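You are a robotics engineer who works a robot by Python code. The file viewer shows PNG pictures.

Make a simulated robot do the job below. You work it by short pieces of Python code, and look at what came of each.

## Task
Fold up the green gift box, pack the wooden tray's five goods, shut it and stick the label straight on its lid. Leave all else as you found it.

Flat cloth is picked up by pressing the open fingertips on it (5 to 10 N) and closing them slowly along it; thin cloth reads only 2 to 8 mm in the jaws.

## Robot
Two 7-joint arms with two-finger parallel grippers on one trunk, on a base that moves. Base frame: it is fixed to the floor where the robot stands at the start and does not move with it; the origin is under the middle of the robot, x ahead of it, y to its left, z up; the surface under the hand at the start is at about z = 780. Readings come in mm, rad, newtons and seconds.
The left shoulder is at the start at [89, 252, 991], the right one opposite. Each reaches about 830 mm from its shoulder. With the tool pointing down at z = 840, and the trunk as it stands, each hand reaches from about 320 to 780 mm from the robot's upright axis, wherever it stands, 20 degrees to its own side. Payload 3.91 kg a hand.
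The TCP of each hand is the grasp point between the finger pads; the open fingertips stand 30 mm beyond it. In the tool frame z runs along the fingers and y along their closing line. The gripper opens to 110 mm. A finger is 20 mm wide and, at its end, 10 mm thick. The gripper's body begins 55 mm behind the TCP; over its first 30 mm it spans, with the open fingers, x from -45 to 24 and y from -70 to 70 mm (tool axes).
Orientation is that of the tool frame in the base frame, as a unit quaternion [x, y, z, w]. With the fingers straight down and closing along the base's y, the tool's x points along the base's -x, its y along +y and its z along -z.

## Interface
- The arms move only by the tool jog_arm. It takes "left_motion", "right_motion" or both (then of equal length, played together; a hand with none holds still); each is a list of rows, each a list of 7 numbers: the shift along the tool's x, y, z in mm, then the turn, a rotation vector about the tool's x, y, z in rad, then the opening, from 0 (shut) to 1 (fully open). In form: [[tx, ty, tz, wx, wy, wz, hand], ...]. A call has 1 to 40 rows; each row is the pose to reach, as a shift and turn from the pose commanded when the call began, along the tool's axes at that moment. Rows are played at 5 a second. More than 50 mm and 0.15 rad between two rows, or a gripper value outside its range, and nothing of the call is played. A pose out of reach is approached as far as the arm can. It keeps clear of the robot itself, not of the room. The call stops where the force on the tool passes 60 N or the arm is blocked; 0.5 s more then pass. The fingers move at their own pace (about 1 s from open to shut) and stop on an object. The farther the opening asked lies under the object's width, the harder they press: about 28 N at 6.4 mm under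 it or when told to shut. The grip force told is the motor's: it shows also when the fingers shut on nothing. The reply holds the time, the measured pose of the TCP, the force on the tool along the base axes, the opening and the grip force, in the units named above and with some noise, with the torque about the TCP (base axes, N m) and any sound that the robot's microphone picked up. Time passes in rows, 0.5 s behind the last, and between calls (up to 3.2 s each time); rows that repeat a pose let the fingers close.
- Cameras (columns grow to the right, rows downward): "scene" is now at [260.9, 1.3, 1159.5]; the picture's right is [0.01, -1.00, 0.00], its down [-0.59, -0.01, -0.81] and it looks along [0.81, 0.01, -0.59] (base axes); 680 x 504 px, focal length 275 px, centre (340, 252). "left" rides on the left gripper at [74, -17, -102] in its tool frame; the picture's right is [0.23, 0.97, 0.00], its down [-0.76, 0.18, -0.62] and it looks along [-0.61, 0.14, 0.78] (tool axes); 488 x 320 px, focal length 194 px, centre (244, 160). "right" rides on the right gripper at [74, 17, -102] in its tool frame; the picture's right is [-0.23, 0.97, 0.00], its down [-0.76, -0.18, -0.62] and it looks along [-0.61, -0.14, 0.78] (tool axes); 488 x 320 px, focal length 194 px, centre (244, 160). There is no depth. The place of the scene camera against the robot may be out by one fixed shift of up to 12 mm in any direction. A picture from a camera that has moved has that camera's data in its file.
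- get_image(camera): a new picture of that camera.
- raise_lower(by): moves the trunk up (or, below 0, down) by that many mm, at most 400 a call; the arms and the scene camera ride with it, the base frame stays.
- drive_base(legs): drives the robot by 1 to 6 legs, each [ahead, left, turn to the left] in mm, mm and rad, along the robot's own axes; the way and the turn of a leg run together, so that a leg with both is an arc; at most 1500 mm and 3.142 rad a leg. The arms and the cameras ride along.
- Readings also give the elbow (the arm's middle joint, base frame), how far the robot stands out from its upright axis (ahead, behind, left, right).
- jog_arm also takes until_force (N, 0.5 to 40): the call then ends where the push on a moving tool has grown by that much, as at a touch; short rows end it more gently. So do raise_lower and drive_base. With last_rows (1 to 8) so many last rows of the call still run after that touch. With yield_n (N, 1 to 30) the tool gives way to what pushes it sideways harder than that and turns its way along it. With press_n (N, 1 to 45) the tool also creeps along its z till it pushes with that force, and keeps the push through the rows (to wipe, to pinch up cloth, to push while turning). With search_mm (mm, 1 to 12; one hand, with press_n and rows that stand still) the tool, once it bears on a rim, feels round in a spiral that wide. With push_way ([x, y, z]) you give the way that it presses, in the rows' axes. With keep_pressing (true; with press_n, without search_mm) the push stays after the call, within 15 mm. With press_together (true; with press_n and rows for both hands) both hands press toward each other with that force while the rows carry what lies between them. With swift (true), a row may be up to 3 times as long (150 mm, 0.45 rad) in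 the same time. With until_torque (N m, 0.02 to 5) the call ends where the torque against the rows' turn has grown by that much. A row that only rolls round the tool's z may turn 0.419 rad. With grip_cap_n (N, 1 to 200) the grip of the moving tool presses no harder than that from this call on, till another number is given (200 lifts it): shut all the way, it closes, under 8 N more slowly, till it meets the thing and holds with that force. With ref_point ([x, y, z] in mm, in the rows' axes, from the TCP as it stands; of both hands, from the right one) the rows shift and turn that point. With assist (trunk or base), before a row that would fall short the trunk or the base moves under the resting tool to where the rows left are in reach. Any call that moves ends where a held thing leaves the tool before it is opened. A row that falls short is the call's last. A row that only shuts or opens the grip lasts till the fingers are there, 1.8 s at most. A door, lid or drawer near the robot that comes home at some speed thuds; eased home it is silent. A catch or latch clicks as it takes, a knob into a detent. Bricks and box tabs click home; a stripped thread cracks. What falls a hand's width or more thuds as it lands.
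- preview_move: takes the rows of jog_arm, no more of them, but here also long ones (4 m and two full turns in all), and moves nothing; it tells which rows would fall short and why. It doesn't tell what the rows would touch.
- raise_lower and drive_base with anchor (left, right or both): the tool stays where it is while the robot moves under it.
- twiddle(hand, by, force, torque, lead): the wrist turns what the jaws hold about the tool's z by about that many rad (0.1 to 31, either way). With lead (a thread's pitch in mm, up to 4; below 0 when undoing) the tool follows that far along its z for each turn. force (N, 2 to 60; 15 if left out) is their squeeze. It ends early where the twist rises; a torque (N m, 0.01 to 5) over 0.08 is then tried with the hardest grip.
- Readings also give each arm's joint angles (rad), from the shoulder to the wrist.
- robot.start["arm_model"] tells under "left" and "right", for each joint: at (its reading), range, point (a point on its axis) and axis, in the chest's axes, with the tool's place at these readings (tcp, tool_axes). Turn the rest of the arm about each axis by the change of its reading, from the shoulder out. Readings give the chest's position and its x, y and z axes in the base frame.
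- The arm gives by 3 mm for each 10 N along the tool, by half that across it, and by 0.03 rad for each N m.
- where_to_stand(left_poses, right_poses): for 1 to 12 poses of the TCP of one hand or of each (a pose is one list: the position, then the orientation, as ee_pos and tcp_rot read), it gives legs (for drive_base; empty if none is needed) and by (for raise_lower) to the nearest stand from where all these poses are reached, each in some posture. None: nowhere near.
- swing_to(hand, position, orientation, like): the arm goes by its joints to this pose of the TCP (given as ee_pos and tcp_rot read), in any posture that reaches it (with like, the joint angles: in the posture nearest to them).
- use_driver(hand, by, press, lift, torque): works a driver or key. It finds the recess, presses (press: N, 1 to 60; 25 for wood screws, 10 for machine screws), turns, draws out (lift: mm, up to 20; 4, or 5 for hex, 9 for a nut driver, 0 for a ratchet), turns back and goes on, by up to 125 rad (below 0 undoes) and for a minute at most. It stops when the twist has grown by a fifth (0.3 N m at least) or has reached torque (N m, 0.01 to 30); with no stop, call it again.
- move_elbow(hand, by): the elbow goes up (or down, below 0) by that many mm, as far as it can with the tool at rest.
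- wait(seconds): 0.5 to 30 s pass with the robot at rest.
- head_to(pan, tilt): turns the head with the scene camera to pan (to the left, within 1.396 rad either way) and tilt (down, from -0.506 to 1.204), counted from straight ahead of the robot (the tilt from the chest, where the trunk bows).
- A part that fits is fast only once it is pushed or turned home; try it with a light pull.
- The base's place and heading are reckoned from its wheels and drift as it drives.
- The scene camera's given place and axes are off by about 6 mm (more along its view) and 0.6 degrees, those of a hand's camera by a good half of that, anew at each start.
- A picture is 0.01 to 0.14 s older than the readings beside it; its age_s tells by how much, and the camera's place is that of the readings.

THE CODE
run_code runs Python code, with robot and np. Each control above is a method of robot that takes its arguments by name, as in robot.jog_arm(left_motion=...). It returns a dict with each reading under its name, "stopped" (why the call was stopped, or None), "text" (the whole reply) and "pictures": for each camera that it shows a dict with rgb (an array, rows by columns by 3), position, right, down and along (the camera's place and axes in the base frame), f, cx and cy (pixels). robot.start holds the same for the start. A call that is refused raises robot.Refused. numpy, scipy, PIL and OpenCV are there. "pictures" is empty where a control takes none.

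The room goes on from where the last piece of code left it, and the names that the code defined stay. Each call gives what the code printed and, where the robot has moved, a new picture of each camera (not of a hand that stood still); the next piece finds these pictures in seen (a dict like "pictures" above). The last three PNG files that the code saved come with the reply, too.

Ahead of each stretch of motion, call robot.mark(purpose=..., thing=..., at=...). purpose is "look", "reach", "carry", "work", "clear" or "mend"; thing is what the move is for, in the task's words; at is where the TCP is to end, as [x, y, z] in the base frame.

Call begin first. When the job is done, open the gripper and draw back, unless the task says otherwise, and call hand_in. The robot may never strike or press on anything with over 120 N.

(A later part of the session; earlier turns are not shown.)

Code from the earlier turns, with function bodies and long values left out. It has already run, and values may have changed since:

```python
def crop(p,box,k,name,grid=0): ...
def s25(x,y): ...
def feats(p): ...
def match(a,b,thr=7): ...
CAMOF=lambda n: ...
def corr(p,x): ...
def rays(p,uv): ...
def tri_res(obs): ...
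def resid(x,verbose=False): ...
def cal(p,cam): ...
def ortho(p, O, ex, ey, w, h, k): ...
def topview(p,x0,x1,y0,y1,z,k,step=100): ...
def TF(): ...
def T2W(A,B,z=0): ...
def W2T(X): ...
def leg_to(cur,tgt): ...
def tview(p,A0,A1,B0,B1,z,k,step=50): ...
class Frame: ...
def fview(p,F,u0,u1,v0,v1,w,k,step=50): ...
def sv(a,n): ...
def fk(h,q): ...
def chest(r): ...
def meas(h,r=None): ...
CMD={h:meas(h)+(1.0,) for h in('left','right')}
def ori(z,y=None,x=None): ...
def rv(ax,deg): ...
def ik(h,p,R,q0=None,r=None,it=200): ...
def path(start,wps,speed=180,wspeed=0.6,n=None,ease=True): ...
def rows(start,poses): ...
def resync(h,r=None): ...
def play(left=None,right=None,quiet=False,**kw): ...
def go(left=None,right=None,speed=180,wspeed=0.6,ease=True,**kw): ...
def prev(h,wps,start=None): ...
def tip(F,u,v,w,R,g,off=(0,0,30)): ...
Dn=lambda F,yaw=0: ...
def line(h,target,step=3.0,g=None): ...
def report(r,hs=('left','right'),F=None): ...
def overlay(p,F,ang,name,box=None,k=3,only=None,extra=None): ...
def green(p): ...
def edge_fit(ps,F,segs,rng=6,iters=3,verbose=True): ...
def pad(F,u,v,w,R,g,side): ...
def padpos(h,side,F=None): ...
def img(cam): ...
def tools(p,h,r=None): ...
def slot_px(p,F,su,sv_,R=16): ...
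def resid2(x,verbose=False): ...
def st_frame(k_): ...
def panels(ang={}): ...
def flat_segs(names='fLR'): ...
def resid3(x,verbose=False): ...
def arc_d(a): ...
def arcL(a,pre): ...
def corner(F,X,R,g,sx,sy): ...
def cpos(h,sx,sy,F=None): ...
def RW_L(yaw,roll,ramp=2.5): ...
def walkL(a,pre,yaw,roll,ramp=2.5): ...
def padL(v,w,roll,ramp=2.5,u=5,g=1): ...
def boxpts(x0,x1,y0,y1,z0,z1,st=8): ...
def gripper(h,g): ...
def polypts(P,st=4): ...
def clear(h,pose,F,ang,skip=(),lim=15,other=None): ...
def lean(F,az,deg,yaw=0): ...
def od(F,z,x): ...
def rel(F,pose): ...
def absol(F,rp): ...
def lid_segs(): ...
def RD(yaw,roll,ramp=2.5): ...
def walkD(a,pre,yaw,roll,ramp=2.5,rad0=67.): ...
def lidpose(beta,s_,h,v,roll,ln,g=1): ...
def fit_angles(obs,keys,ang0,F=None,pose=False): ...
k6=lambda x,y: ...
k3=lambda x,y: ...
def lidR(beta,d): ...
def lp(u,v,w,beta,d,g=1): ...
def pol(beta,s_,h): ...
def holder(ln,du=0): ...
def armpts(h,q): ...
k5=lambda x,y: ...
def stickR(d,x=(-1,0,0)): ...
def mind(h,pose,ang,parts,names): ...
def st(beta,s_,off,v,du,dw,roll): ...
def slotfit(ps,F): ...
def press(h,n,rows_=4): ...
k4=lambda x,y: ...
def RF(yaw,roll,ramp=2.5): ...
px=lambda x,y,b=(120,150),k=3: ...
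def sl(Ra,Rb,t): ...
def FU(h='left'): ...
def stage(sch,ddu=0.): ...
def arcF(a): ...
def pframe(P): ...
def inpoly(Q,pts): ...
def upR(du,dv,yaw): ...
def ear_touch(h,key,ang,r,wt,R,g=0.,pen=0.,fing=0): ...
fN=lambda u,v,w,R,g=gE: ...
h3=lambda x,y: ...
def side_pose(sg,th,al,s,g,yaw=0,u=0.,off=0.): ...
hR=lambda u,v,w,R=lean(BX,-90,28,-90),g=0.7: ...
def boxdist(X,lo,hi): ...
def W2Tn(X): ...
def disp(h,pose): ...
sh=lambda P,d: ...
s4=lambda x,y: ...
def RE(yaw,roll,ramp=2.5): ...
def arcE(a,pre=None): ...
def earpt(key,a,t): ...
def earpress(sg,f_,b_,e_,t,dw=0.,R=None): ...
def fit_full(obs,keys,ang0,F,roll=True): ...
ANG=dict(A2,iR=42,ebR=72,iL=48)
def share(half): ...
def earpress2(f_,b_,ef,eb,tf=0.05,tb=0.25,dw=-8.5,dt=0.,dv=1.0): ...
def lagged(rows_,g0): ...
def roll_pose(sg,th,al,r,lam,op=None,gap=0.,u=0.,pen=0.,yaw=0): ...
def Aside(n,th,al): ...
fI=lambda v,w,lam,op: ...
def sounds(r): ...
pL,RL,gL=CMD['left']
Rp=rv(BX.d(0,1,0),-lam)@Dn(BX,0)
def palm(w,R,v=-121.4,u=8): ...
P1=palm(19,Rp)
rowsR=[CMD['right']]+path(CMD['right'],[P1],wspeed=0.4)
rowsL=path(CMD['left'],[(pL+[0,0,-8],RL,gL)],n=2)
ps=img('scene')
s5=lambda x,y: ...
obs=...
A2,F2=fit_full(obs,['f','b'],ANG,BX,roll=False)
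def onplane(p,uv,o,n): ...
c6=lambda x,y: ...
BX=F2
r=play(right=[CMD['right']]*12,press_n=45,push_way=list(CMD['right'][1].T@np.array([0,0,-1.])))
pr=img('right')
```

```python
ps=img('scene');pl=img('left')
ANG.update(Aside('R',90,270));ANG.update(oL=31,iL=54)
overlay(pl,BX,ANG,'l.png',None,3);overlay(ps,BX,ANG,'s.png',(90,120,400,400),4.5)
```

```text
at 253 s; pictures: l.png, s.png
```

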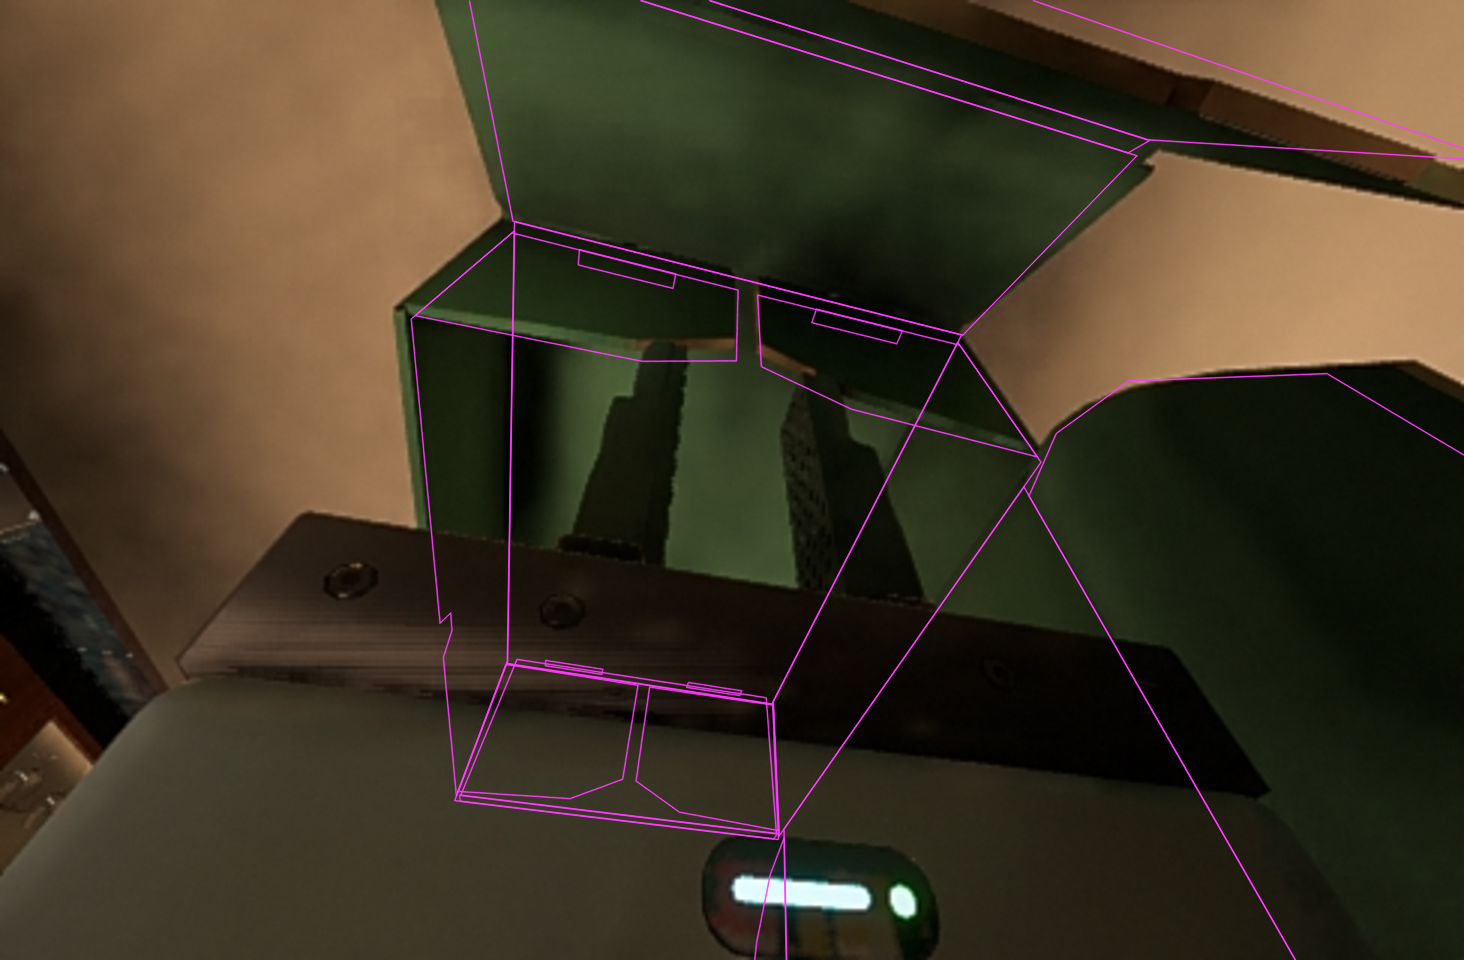

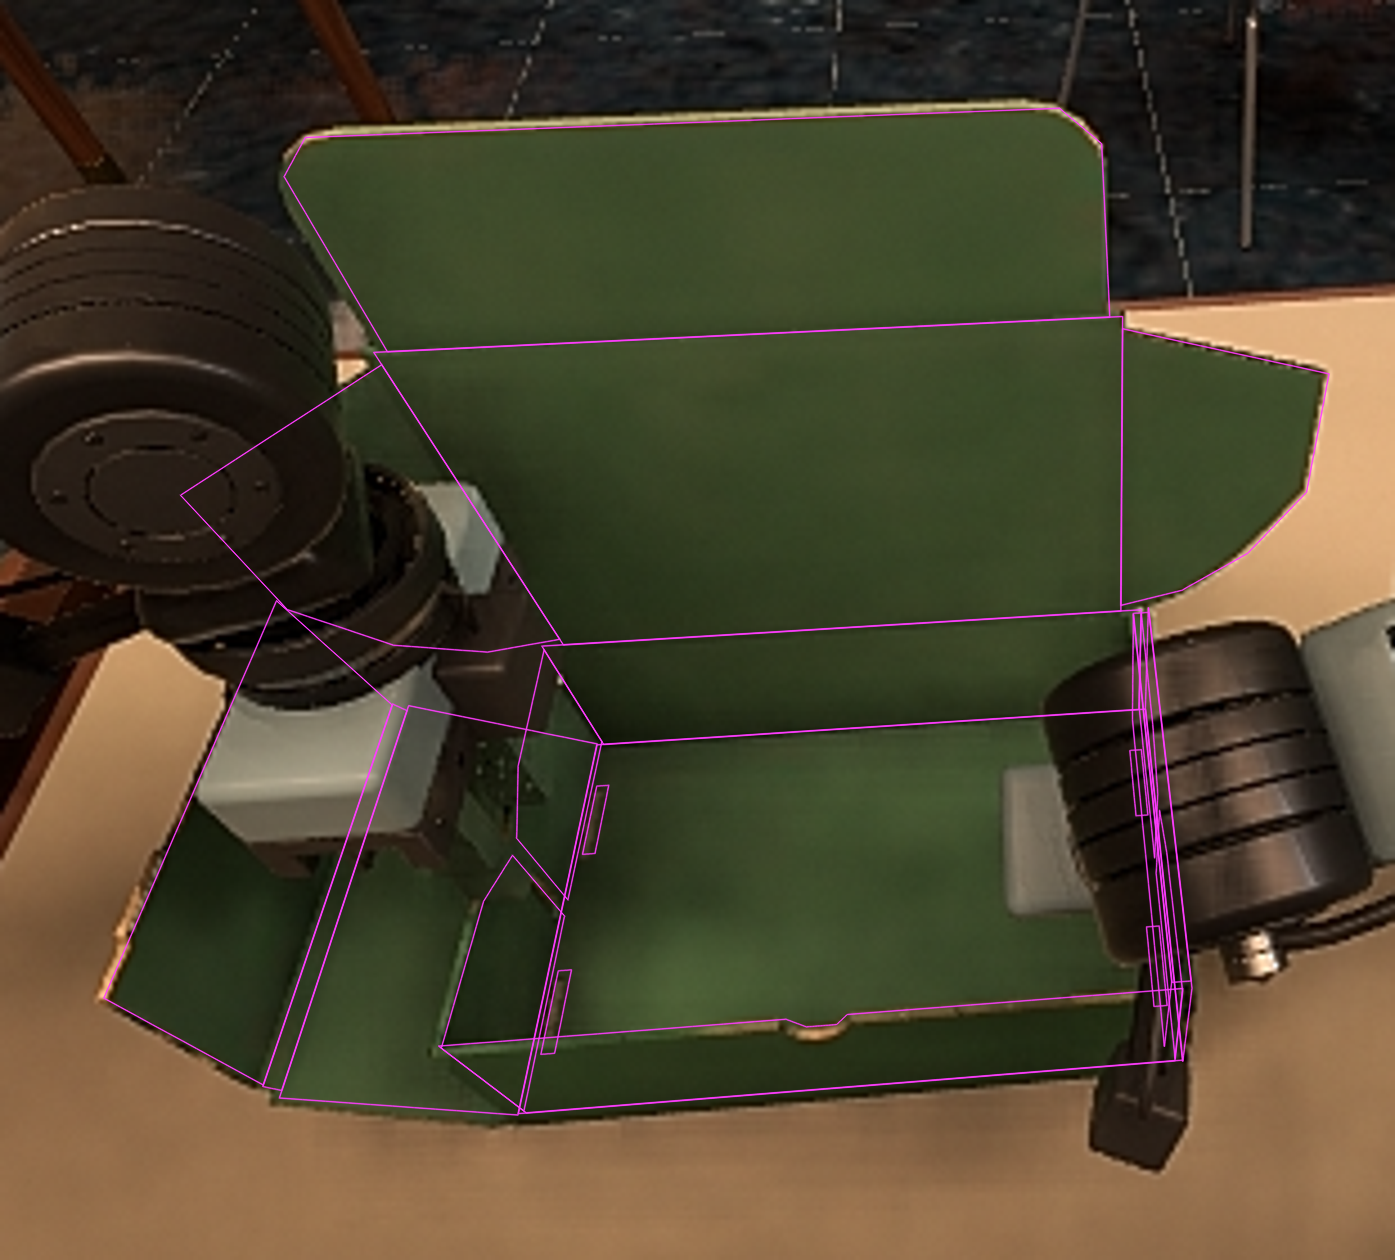

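```python
A2,_=fit_angles([(pl,'dL',3,h3(1415,362)),(ps,'iL',1,(90+103/4.5-.5,120+997/4.5-.5)),(ps,'oL',1,(90+272/4.5-.5,120+1100/4.5-.5))],['dL','oL','iL'],ANG)
resync('left');pL,RL,gL=CMD['left'];pR,RR,_=CMD['right']
RD0=Dn(BX,0)
wL=[(pL+BX.d(-6,2,30),RL,0.25),tip(BX,-18,150,138,sl(RL,RD0,.35),0.1),tip(BX,-12,208,138,sl(RL,RD0,.75),0.0),tip(BX,0,216,96,RD0,0.0)]
rowsL=path(CMD['left'],wL,speed=130,wspeed=0.68)
for i,r_ in enumerate(rowsL): print(i,BX.inv(r_[0]+30*r_[1][:,2]),clear('left',r_,BX,ANG,lim=12))
prev('left',rowsL)
for v,w in[(188,96),(165,104),(140,112)]:
    P=tip(BX,38,v,w,RD0,0);q,e,pts=ik('left',P[0],P[1]);print(np.round(q,2).tolist(),round(e,1),clear('left',P,BX,dict(ANG,dL=0),lim=20,skip=('iL','oL','sL')))
```

```text
{'dL': 15.7, 'oL': 30.2, 'iL': 54.8} res [ 0.   2.   0.1  0.4  1.5 -0.3] 
0 [ -6.3 119.2  86.5] ['body/dL:4']
1 [ -9.  120.9 101. ] ['body/dL:6']
2 [-10.8 124.3 112.1] ['body/dL:7']
3 [-12.9 129.9 123.1] ['body/dL:8']
4 [-15.1 137.4 132.2] ['body/dL:10']
5 [-17.2 146.3 137.5] ['body/dL:10']
6 [-18.8 156.8 138. ] []
7 [-18.8 171.8 138. ] []
8 [-17.4 187.8 138. ] []
9 [-15.  200.9 138. ] []
10 [-12. 208. 138.] []
11 [ -8.8 211.2 132.5] ['f-/iL:10']
12 [ -5.6 213.6 120.7] ['f-/iL:3']
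13 [ -2.7 215.2 107.6] ['f-/iL:4']
14 [ -0. 216.  96.] ['f-/iL:2']
left every row is in reach
[2.0, 0.94, -1.62, 1.92, 1.52, -1.5, 0.96] 0.0 ['body/lid:17', 'body/tuck:20', 'body/dL:3']
[2.01, 0.89, -1.61, 1.92, 1.53, -1.52, 1.02] 0.0 ['body/lid:12', 'body/tuck:11', 'wrist/tuck:11', 'body/dL:2']
[2.03, 0.83, -1.6, 1.92, 1.54, -1.53, 1.08] 0.0 ['body/lid:5', 'body/tuck:9', 'wrist/tuck:4', 'body/dL:2']
at 253 s; pictures: scene
```

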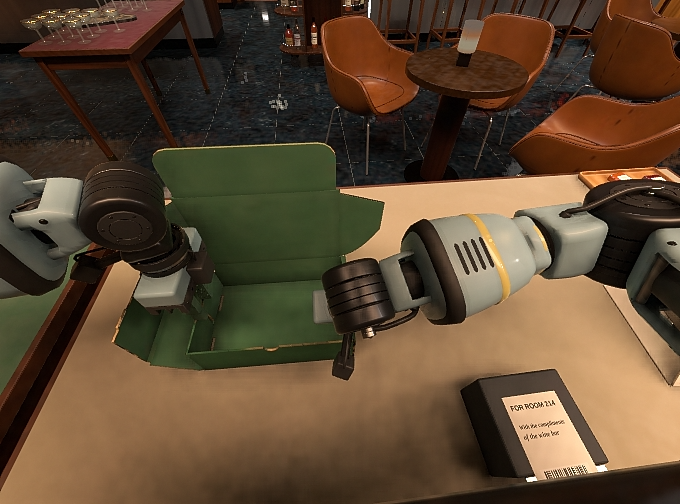

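```python
ANG.update(oL=30,iL=55,dL=17)
wL=[(pL+BX.d(-7,2,30),RL,0.25),tip(BX,-20,150,138,sl(RL,RD0,.35),0.1),tip(BX,-12,218,138,sl(RL,RD0,.75),0.0),tip(BX,0,221,96,RD0,0.0)]
robot.mark(purpose='reach',thing='left inner wall, from outside',at=list(wL[-1][0]))
rowsL=path(CMD['left'],wL,speed=130,wspeed=0.68)
r=play(left=rowsL,right=line('right',(pR+[0,0,8],RR,0.0),3),grip_cap_n=200)
pl=img('left');ps=img('scene')
overlay(pl,BX,ANG,'l.png',None,3);overlay(ps,BX,ANG,'s.png',(60,120,400,400),4.2)
```

```text
left: tcp[ -0.4 220.3 124.3] tip[ -0.6 220.1  94.3] F[-0.6  0.1  0.3] T[-0.02, -0.01, 0.01] w0.2 g21.7 q[1.99, 1.1, -1.61, 2.05, 1.51, -1.5, 0.94] elbT[ 100.2 1609.5 1118.2]
 right: tcp[  -9.6 -119.8   36.1] tip[   1.6 -119.5    8.3] F[ 0.1 -3.4 25. ] T[-0.16, 1.64, 0.19] w9.0 g27.4 q[1.8, 0.37, -1.76, 2.05, -2.29, 1.5, -1.36] elbT[ 239.5  733.3 1042.8]
at 256 s; pictures: scene, left, l.png, s.png
```

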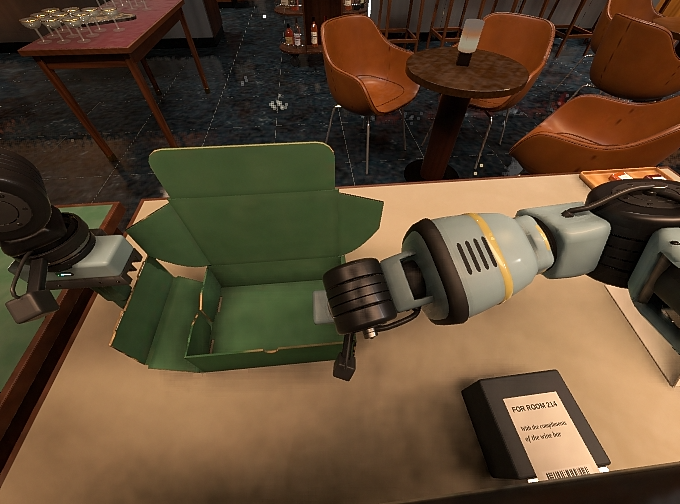

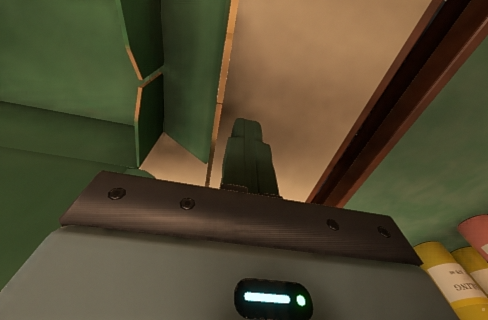

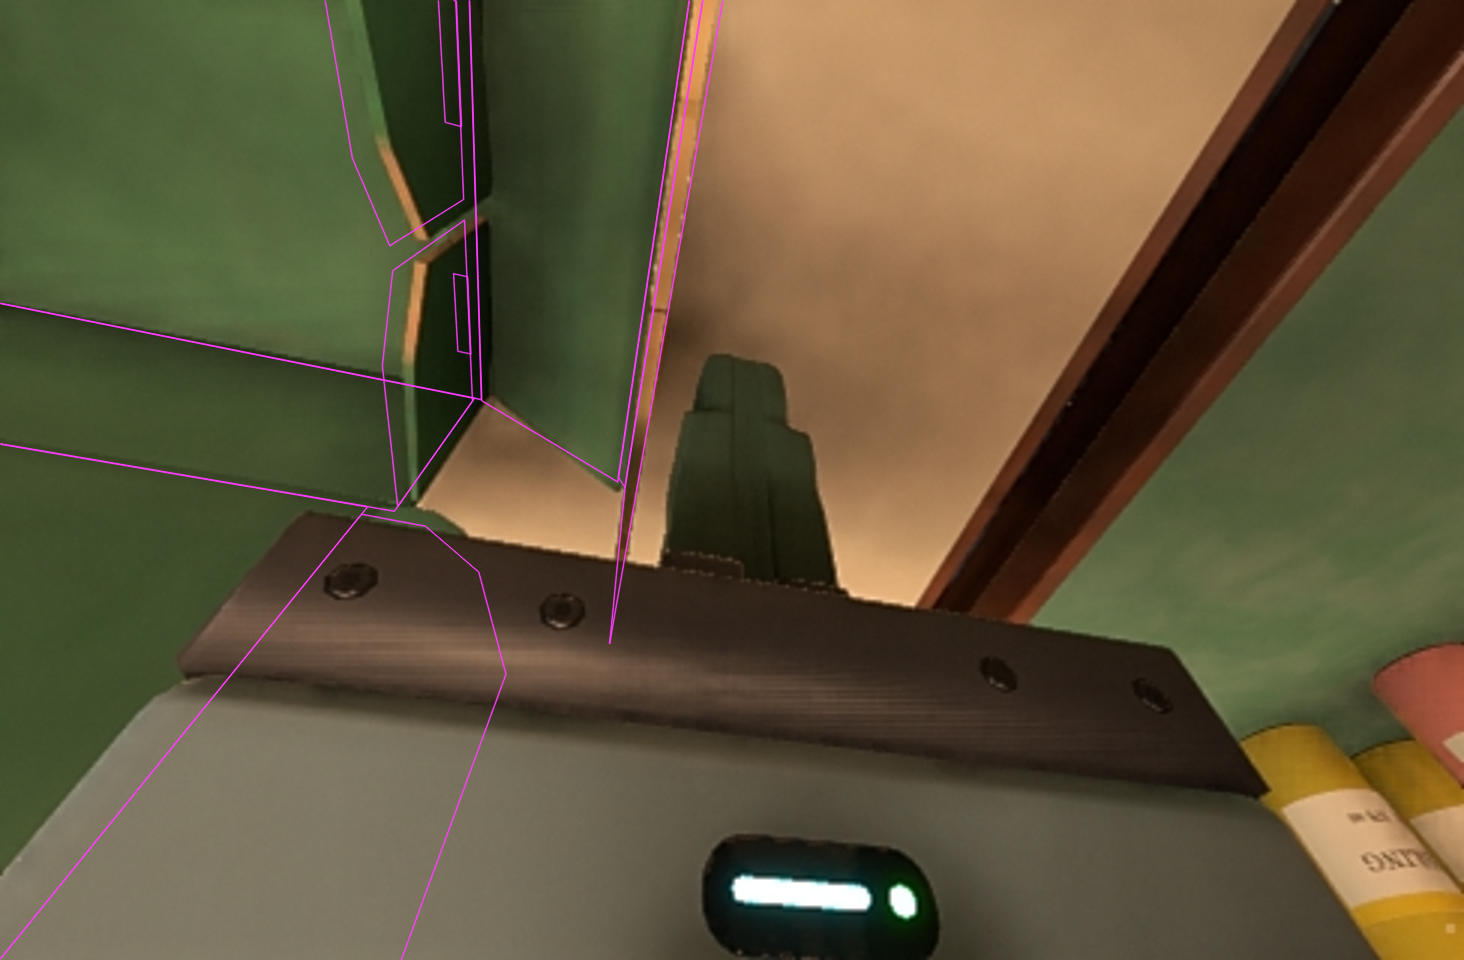

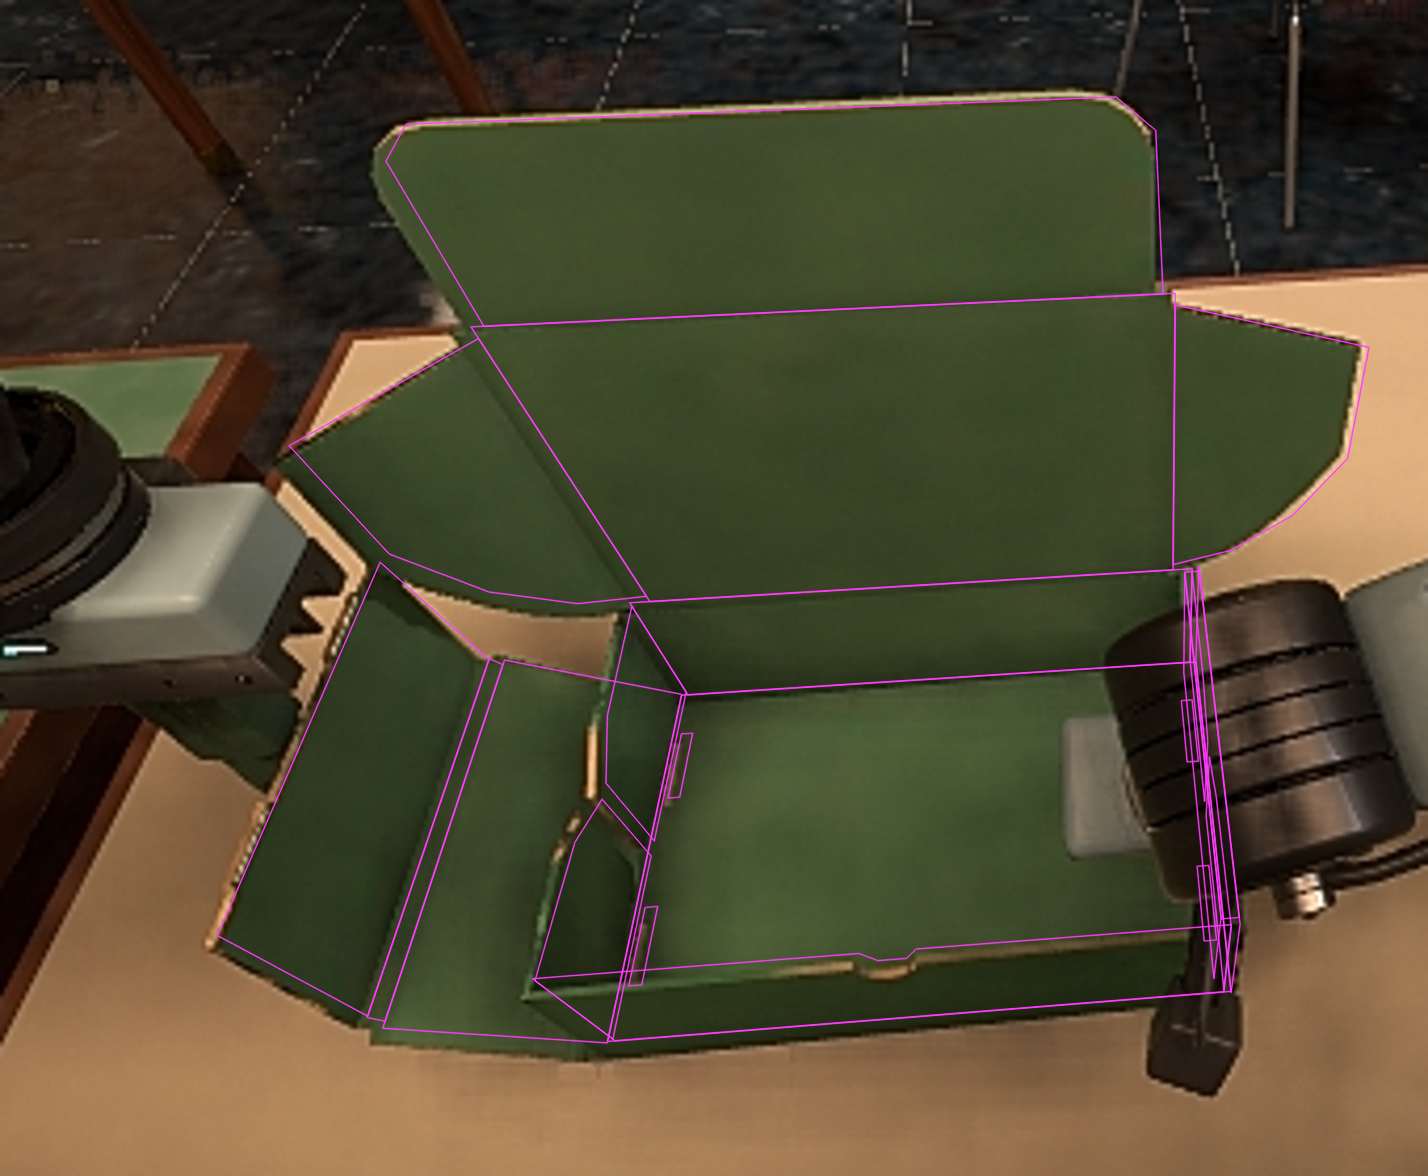

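```python
s42=lambda x,y:(60+x/4.2-.5,120+y/4.2-.5)
obs=[(ps,'f',6,s42(526,997)),(ps,'f',2,s42(918,958)),(ps,'f',5,s42(854,962)),(ps,'base',2,s42(679,696)),(ps,'oL',1,s42(372,1040)),(ps,'iL',1,s42(211,945)),(ps,'dL',4,s42(272,468)),(ps,'dR',4,s42(1361,343)),(ps,'lid',1,s42(1173,290)),
(pl,'oL',3,h3(493,400)),(pl,'oL',2,h3(621,489)),(pl,'efL',3,h3(383,142)),(pl,'efL',2,h3(424,238)),(pl,'ebL',2,h3(420,263)),(pl,'ebL',3,h3(411,362)),(pl,'b',2,h3(414,503))]
A2,F2=fit_full(obs,['f','b','lid','dL','oL','iL','efL','ebL'],ANG,BX,roll=False)
overlay(pl,F2,A2,'l.png',None,3);overlay(ps,F2,A2,'s.png',(60,120,400,400),4.2)
print(panels(A2)['dL'])
```

```text
{'f': 87.6, 'b': 90.9, 'lid': 1.1, 'dL': 21.6, 'oL': 33.5, 'iL': 52.2, 'efL': 83.5, 'ebL': 86.3} res [-0.4 -0.6 -1.4 -0.2  0.   0.1 -1.9  0.8  1.1 -1.3 -0.1 -0.8 -0.2  0.  -1.4 -0.1 -2.7  0.3 -0.6 -0.8  0.1 -2.5 -0.7 -0.3  0.5  0.2  0.7  0.5 -1.6 -1.  -2.6
  0.8] shift [0.1 2.8] yaw 1.12 roll 0.0
[[ 78.7 113.   82. ]
 [ 69.2 136.2  89.7]
 [ 59.2 159.5 111.3]
 [ 51.  177.1 146.1]
 [ 48.9 177.1 206. ]
 [ 73.5 113.  230.9]]
at 256 s; pictures: l.png, s.png
```

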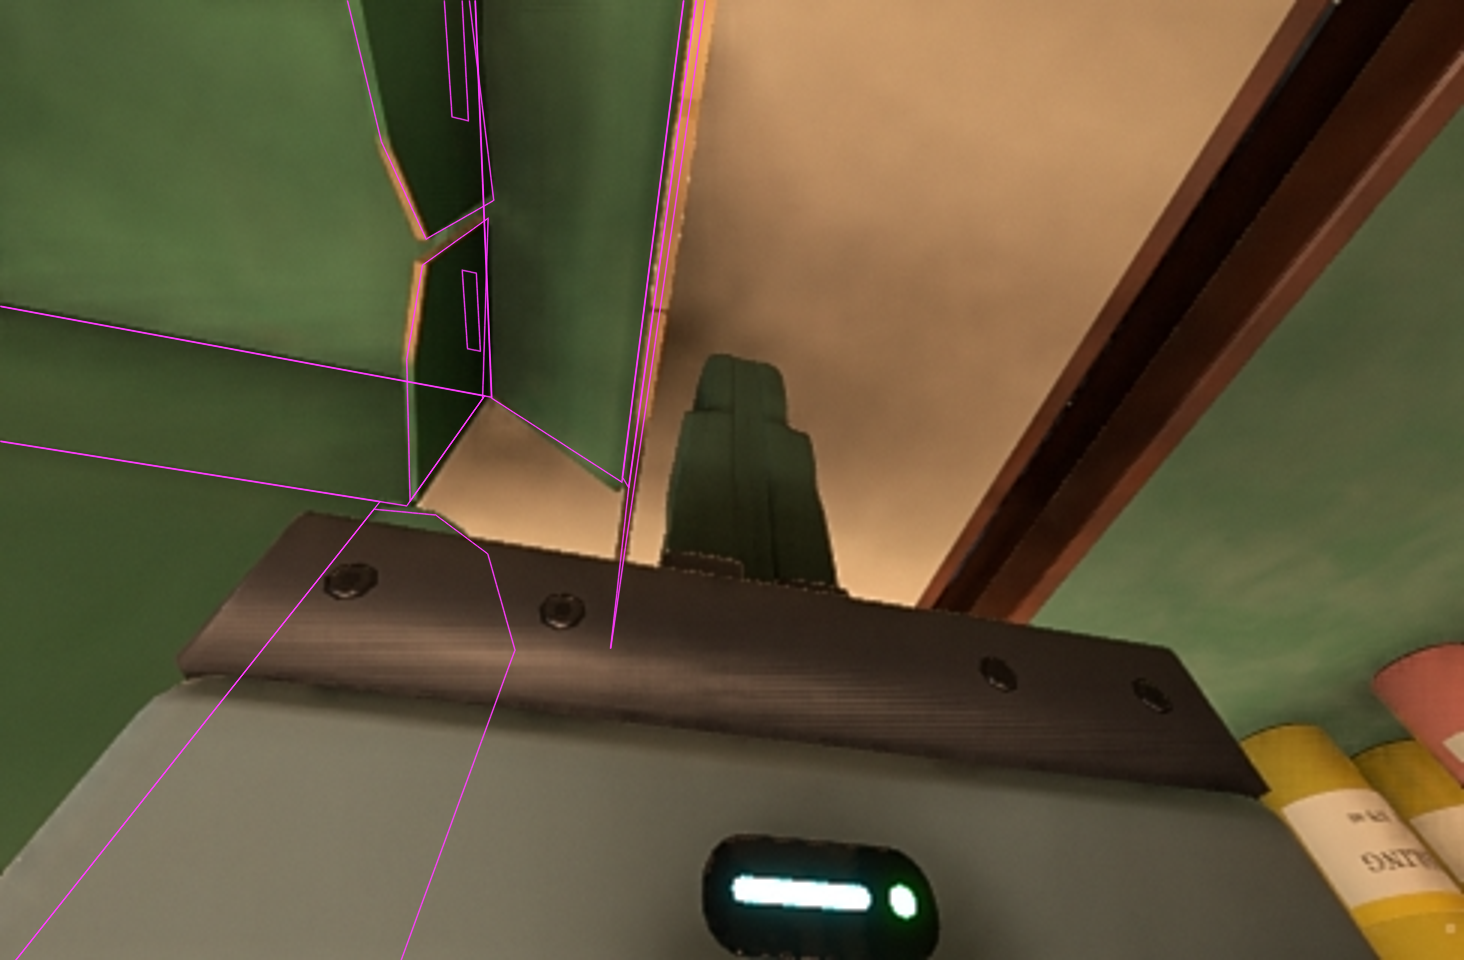

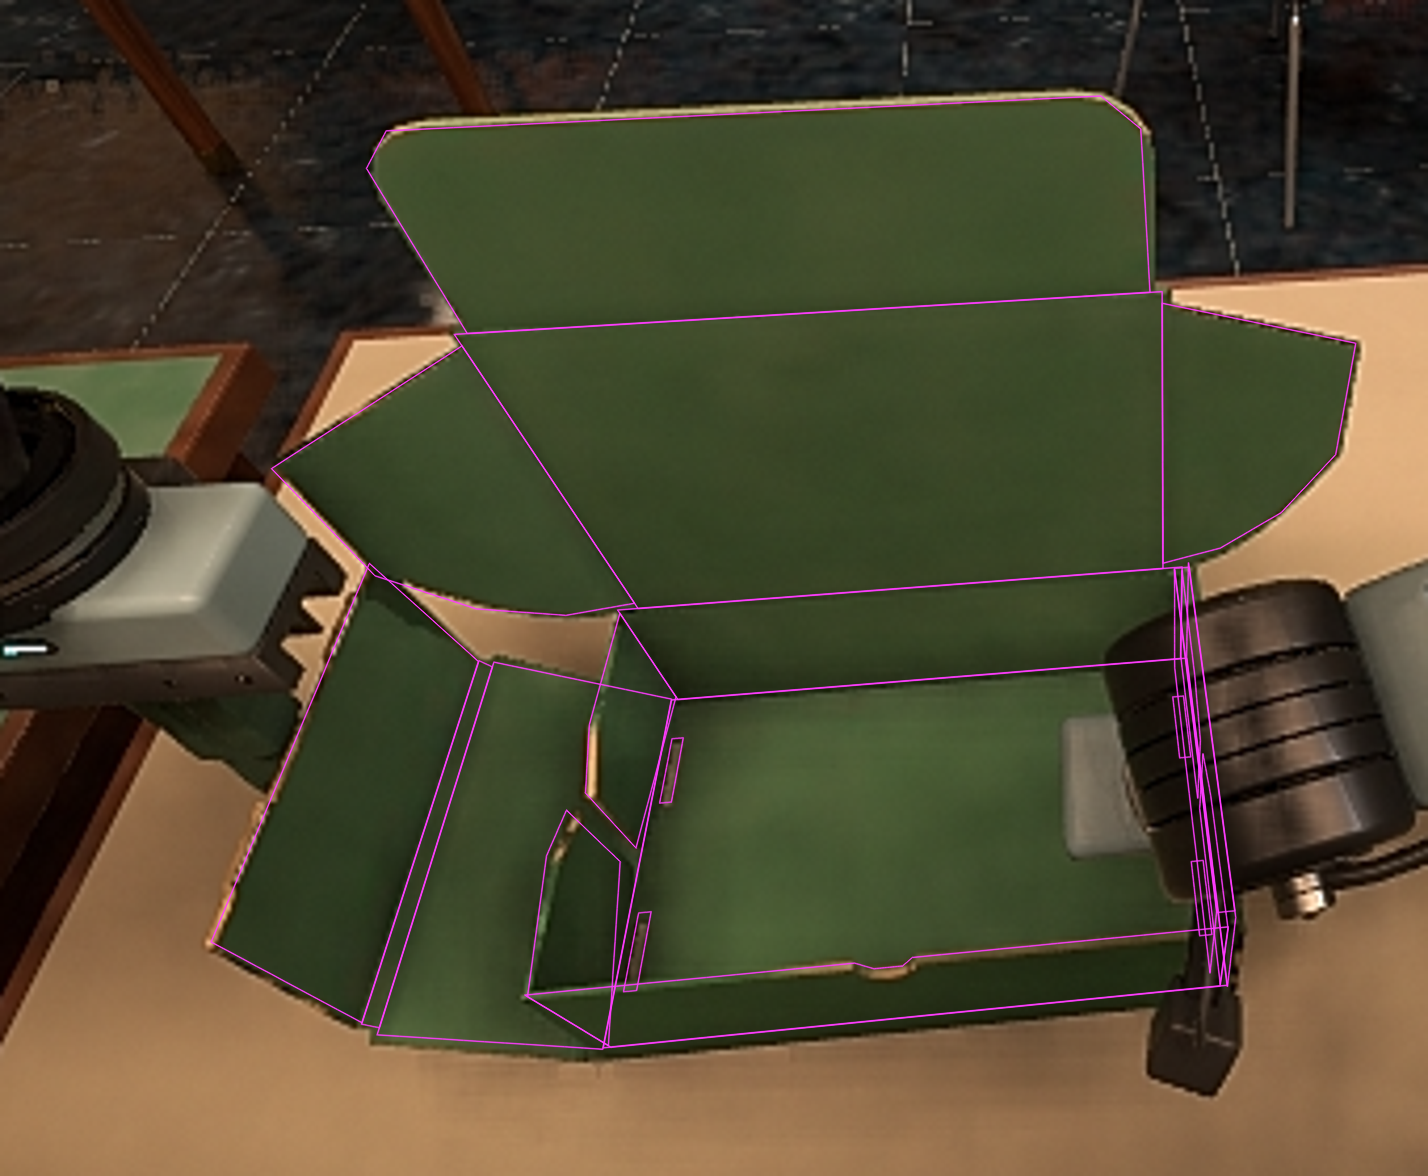

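```python
BX=Frame(BX.p(-1.0,2.8),BX.yaw+np.radians(0.6));ANG=dict(A2)
SL=lambda u,v,w,lam,g=0.:tip(BX,u,v,w,lean(BX,90,lam,0),g)
wL=[SL(-3,205,94,-3),SL(-2,192,95,-6),SL(18,190,95,-6),SL(38,189,95,-6)]
robot.mark(purpose='work',thing='roll the left inner wall over the ears, holding the dust flap back',at=list(wL[-1][0]))
r=go(left=wL,speed=60,wspeed=0.3)
pl=img('left');ps=img('scene');A2=dict(ANG,oL=41,iL=57,dL=0)
overlay(pl,BX,A2,'l.png',None,3);overlay(ps,BX,A2,'s.png',(60,120,400,400),4.2)
```

```text
!! off left 3.0 0.005
 left: tcp[ 35.5 185.  123.5] tip[ 35.5 188.   93.7] F[-0.9  1.2  0.1] T[0.03, -0.07, -0.02] w0.2 g21.5 q[2.02, 0.91, -1.65, 1.94, 1.47, -1.57, 1.03] elbT[ 150.  1573.5 1122.2]
at 258 s; pictures: scene, left, l.png, s.png
```

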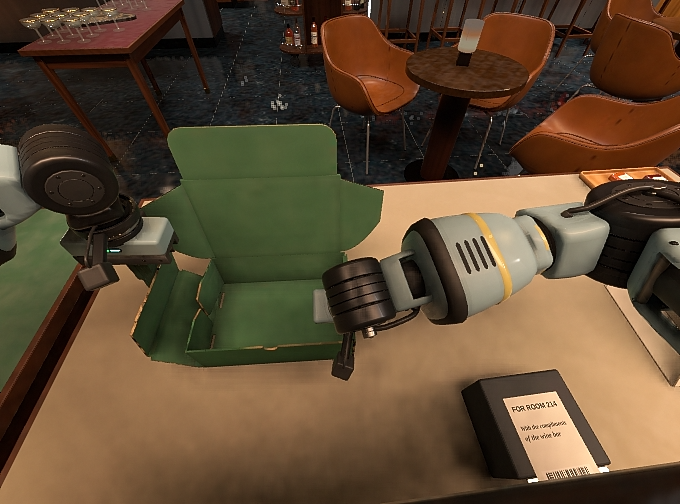

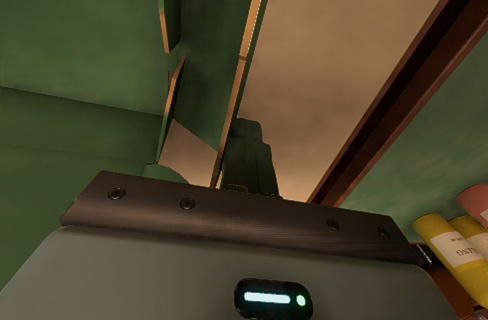

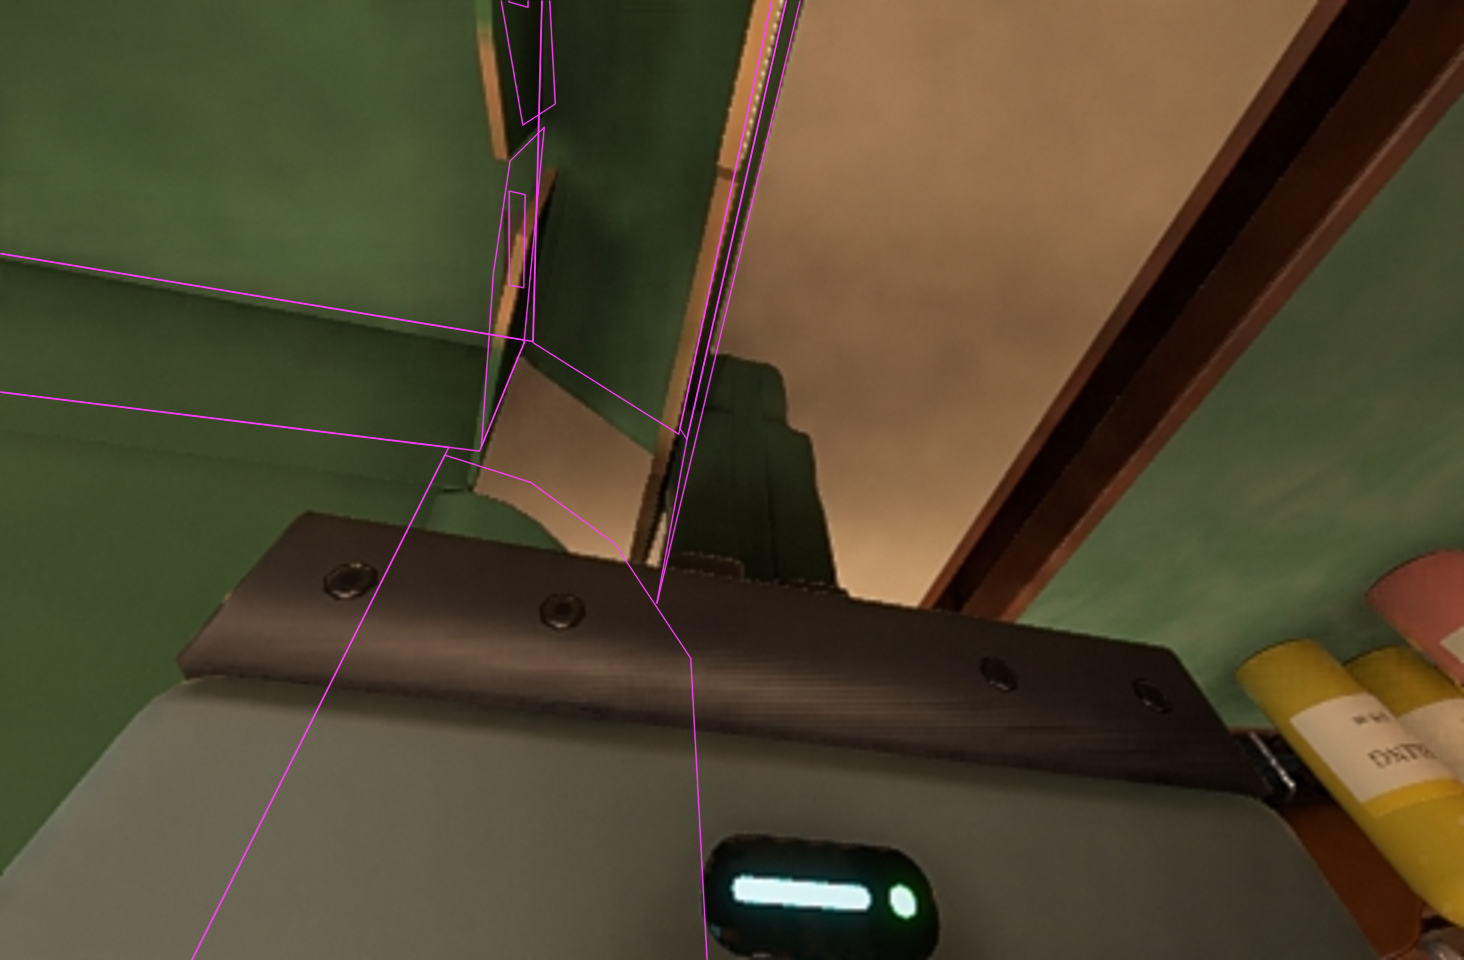

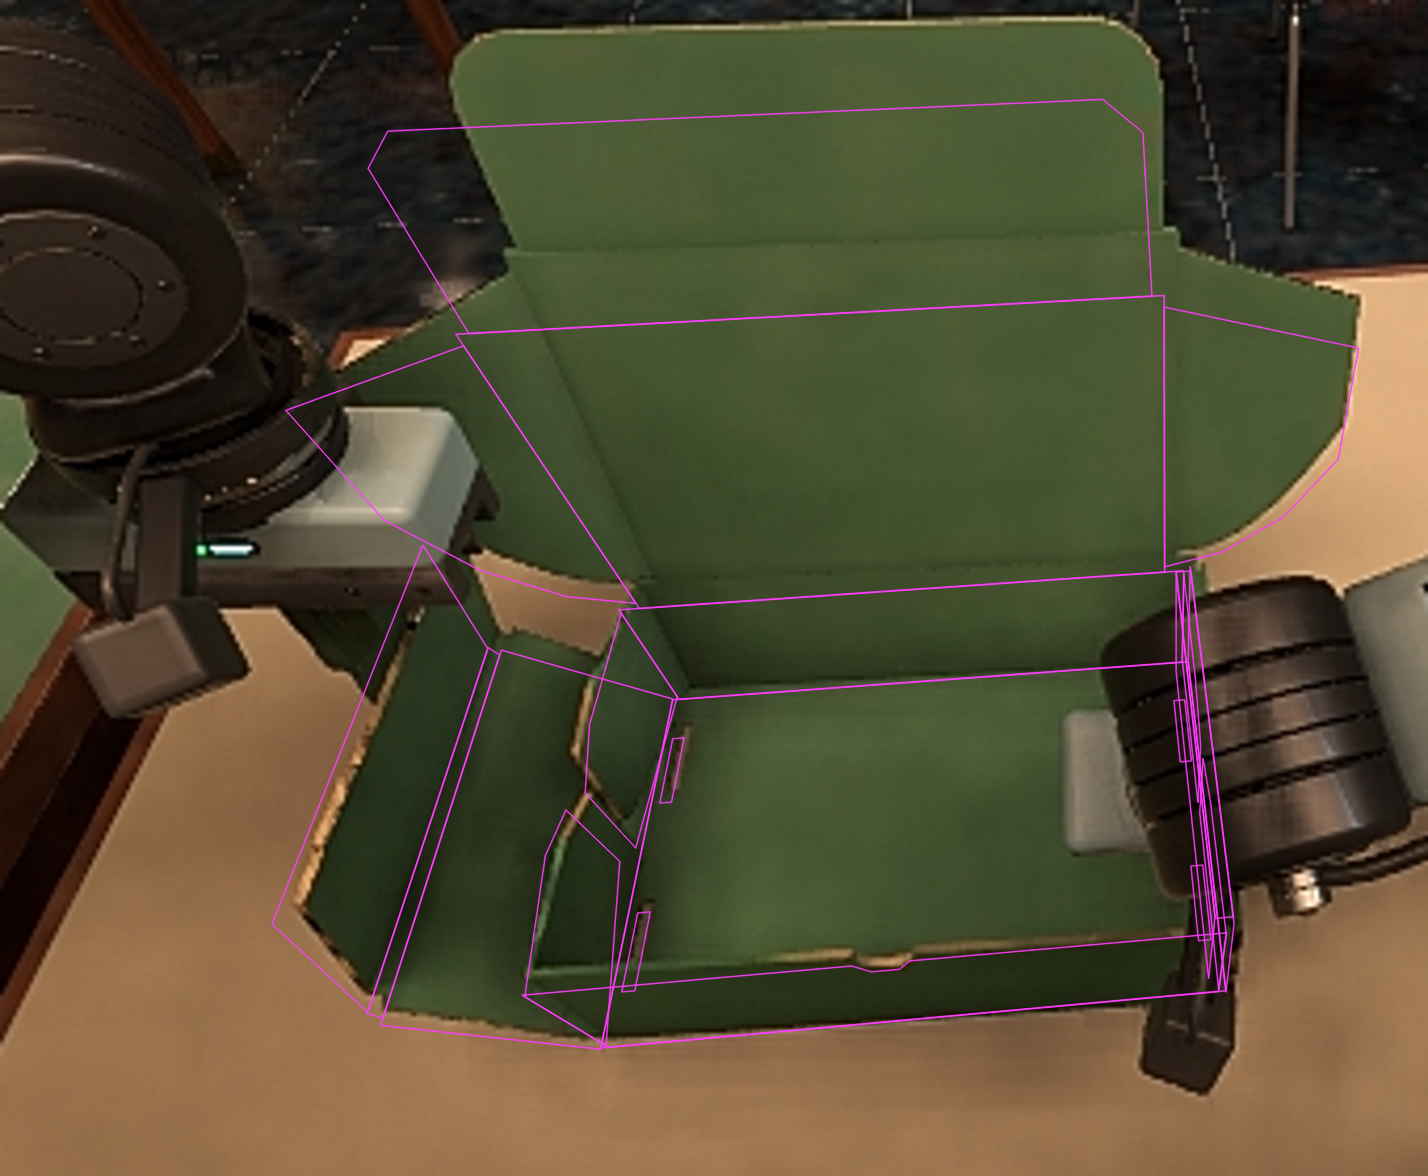

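```python
print(ANG); print(BX.o, BX.yaw if hasattr(BX,'yaw') else None)
ps=img('scene'); pl=img('left'); pr=img('right')
overlay(ps,BX,ANG,'s.png',(150,150,530,430),3)
overlay(pl,BX,ANG,'l.png',(0,0,488,320),3)
overlay(pr,BX,ANG,'r.png',(0,0,488,320),3)
```

```text
<lambda> (u, v, w, lam, g=0.0)
<lambda> (F, yaw=0)
{'b': np.float64(90.90126319956404), 'lid': np.float64(1.0807811519197477), 'dL': np.float64(21.62000973375016), 'iL': np.float64(52.206265599503084), 'f': np.float64(87.58402333836436), 'dR': 0, 'efL': np.float64(83.52585937175154), 'ebL': np.float64(86.2673742900532), 'oL': np.float64(33.5026919167778), 'efR': 90, 'ebR': 90, 'oR': 90, 'iR': 180}
[839.3 561.6 780. ] -0.1880934124314366
at 258 s; pictures: s.png, l.png, r.png
```

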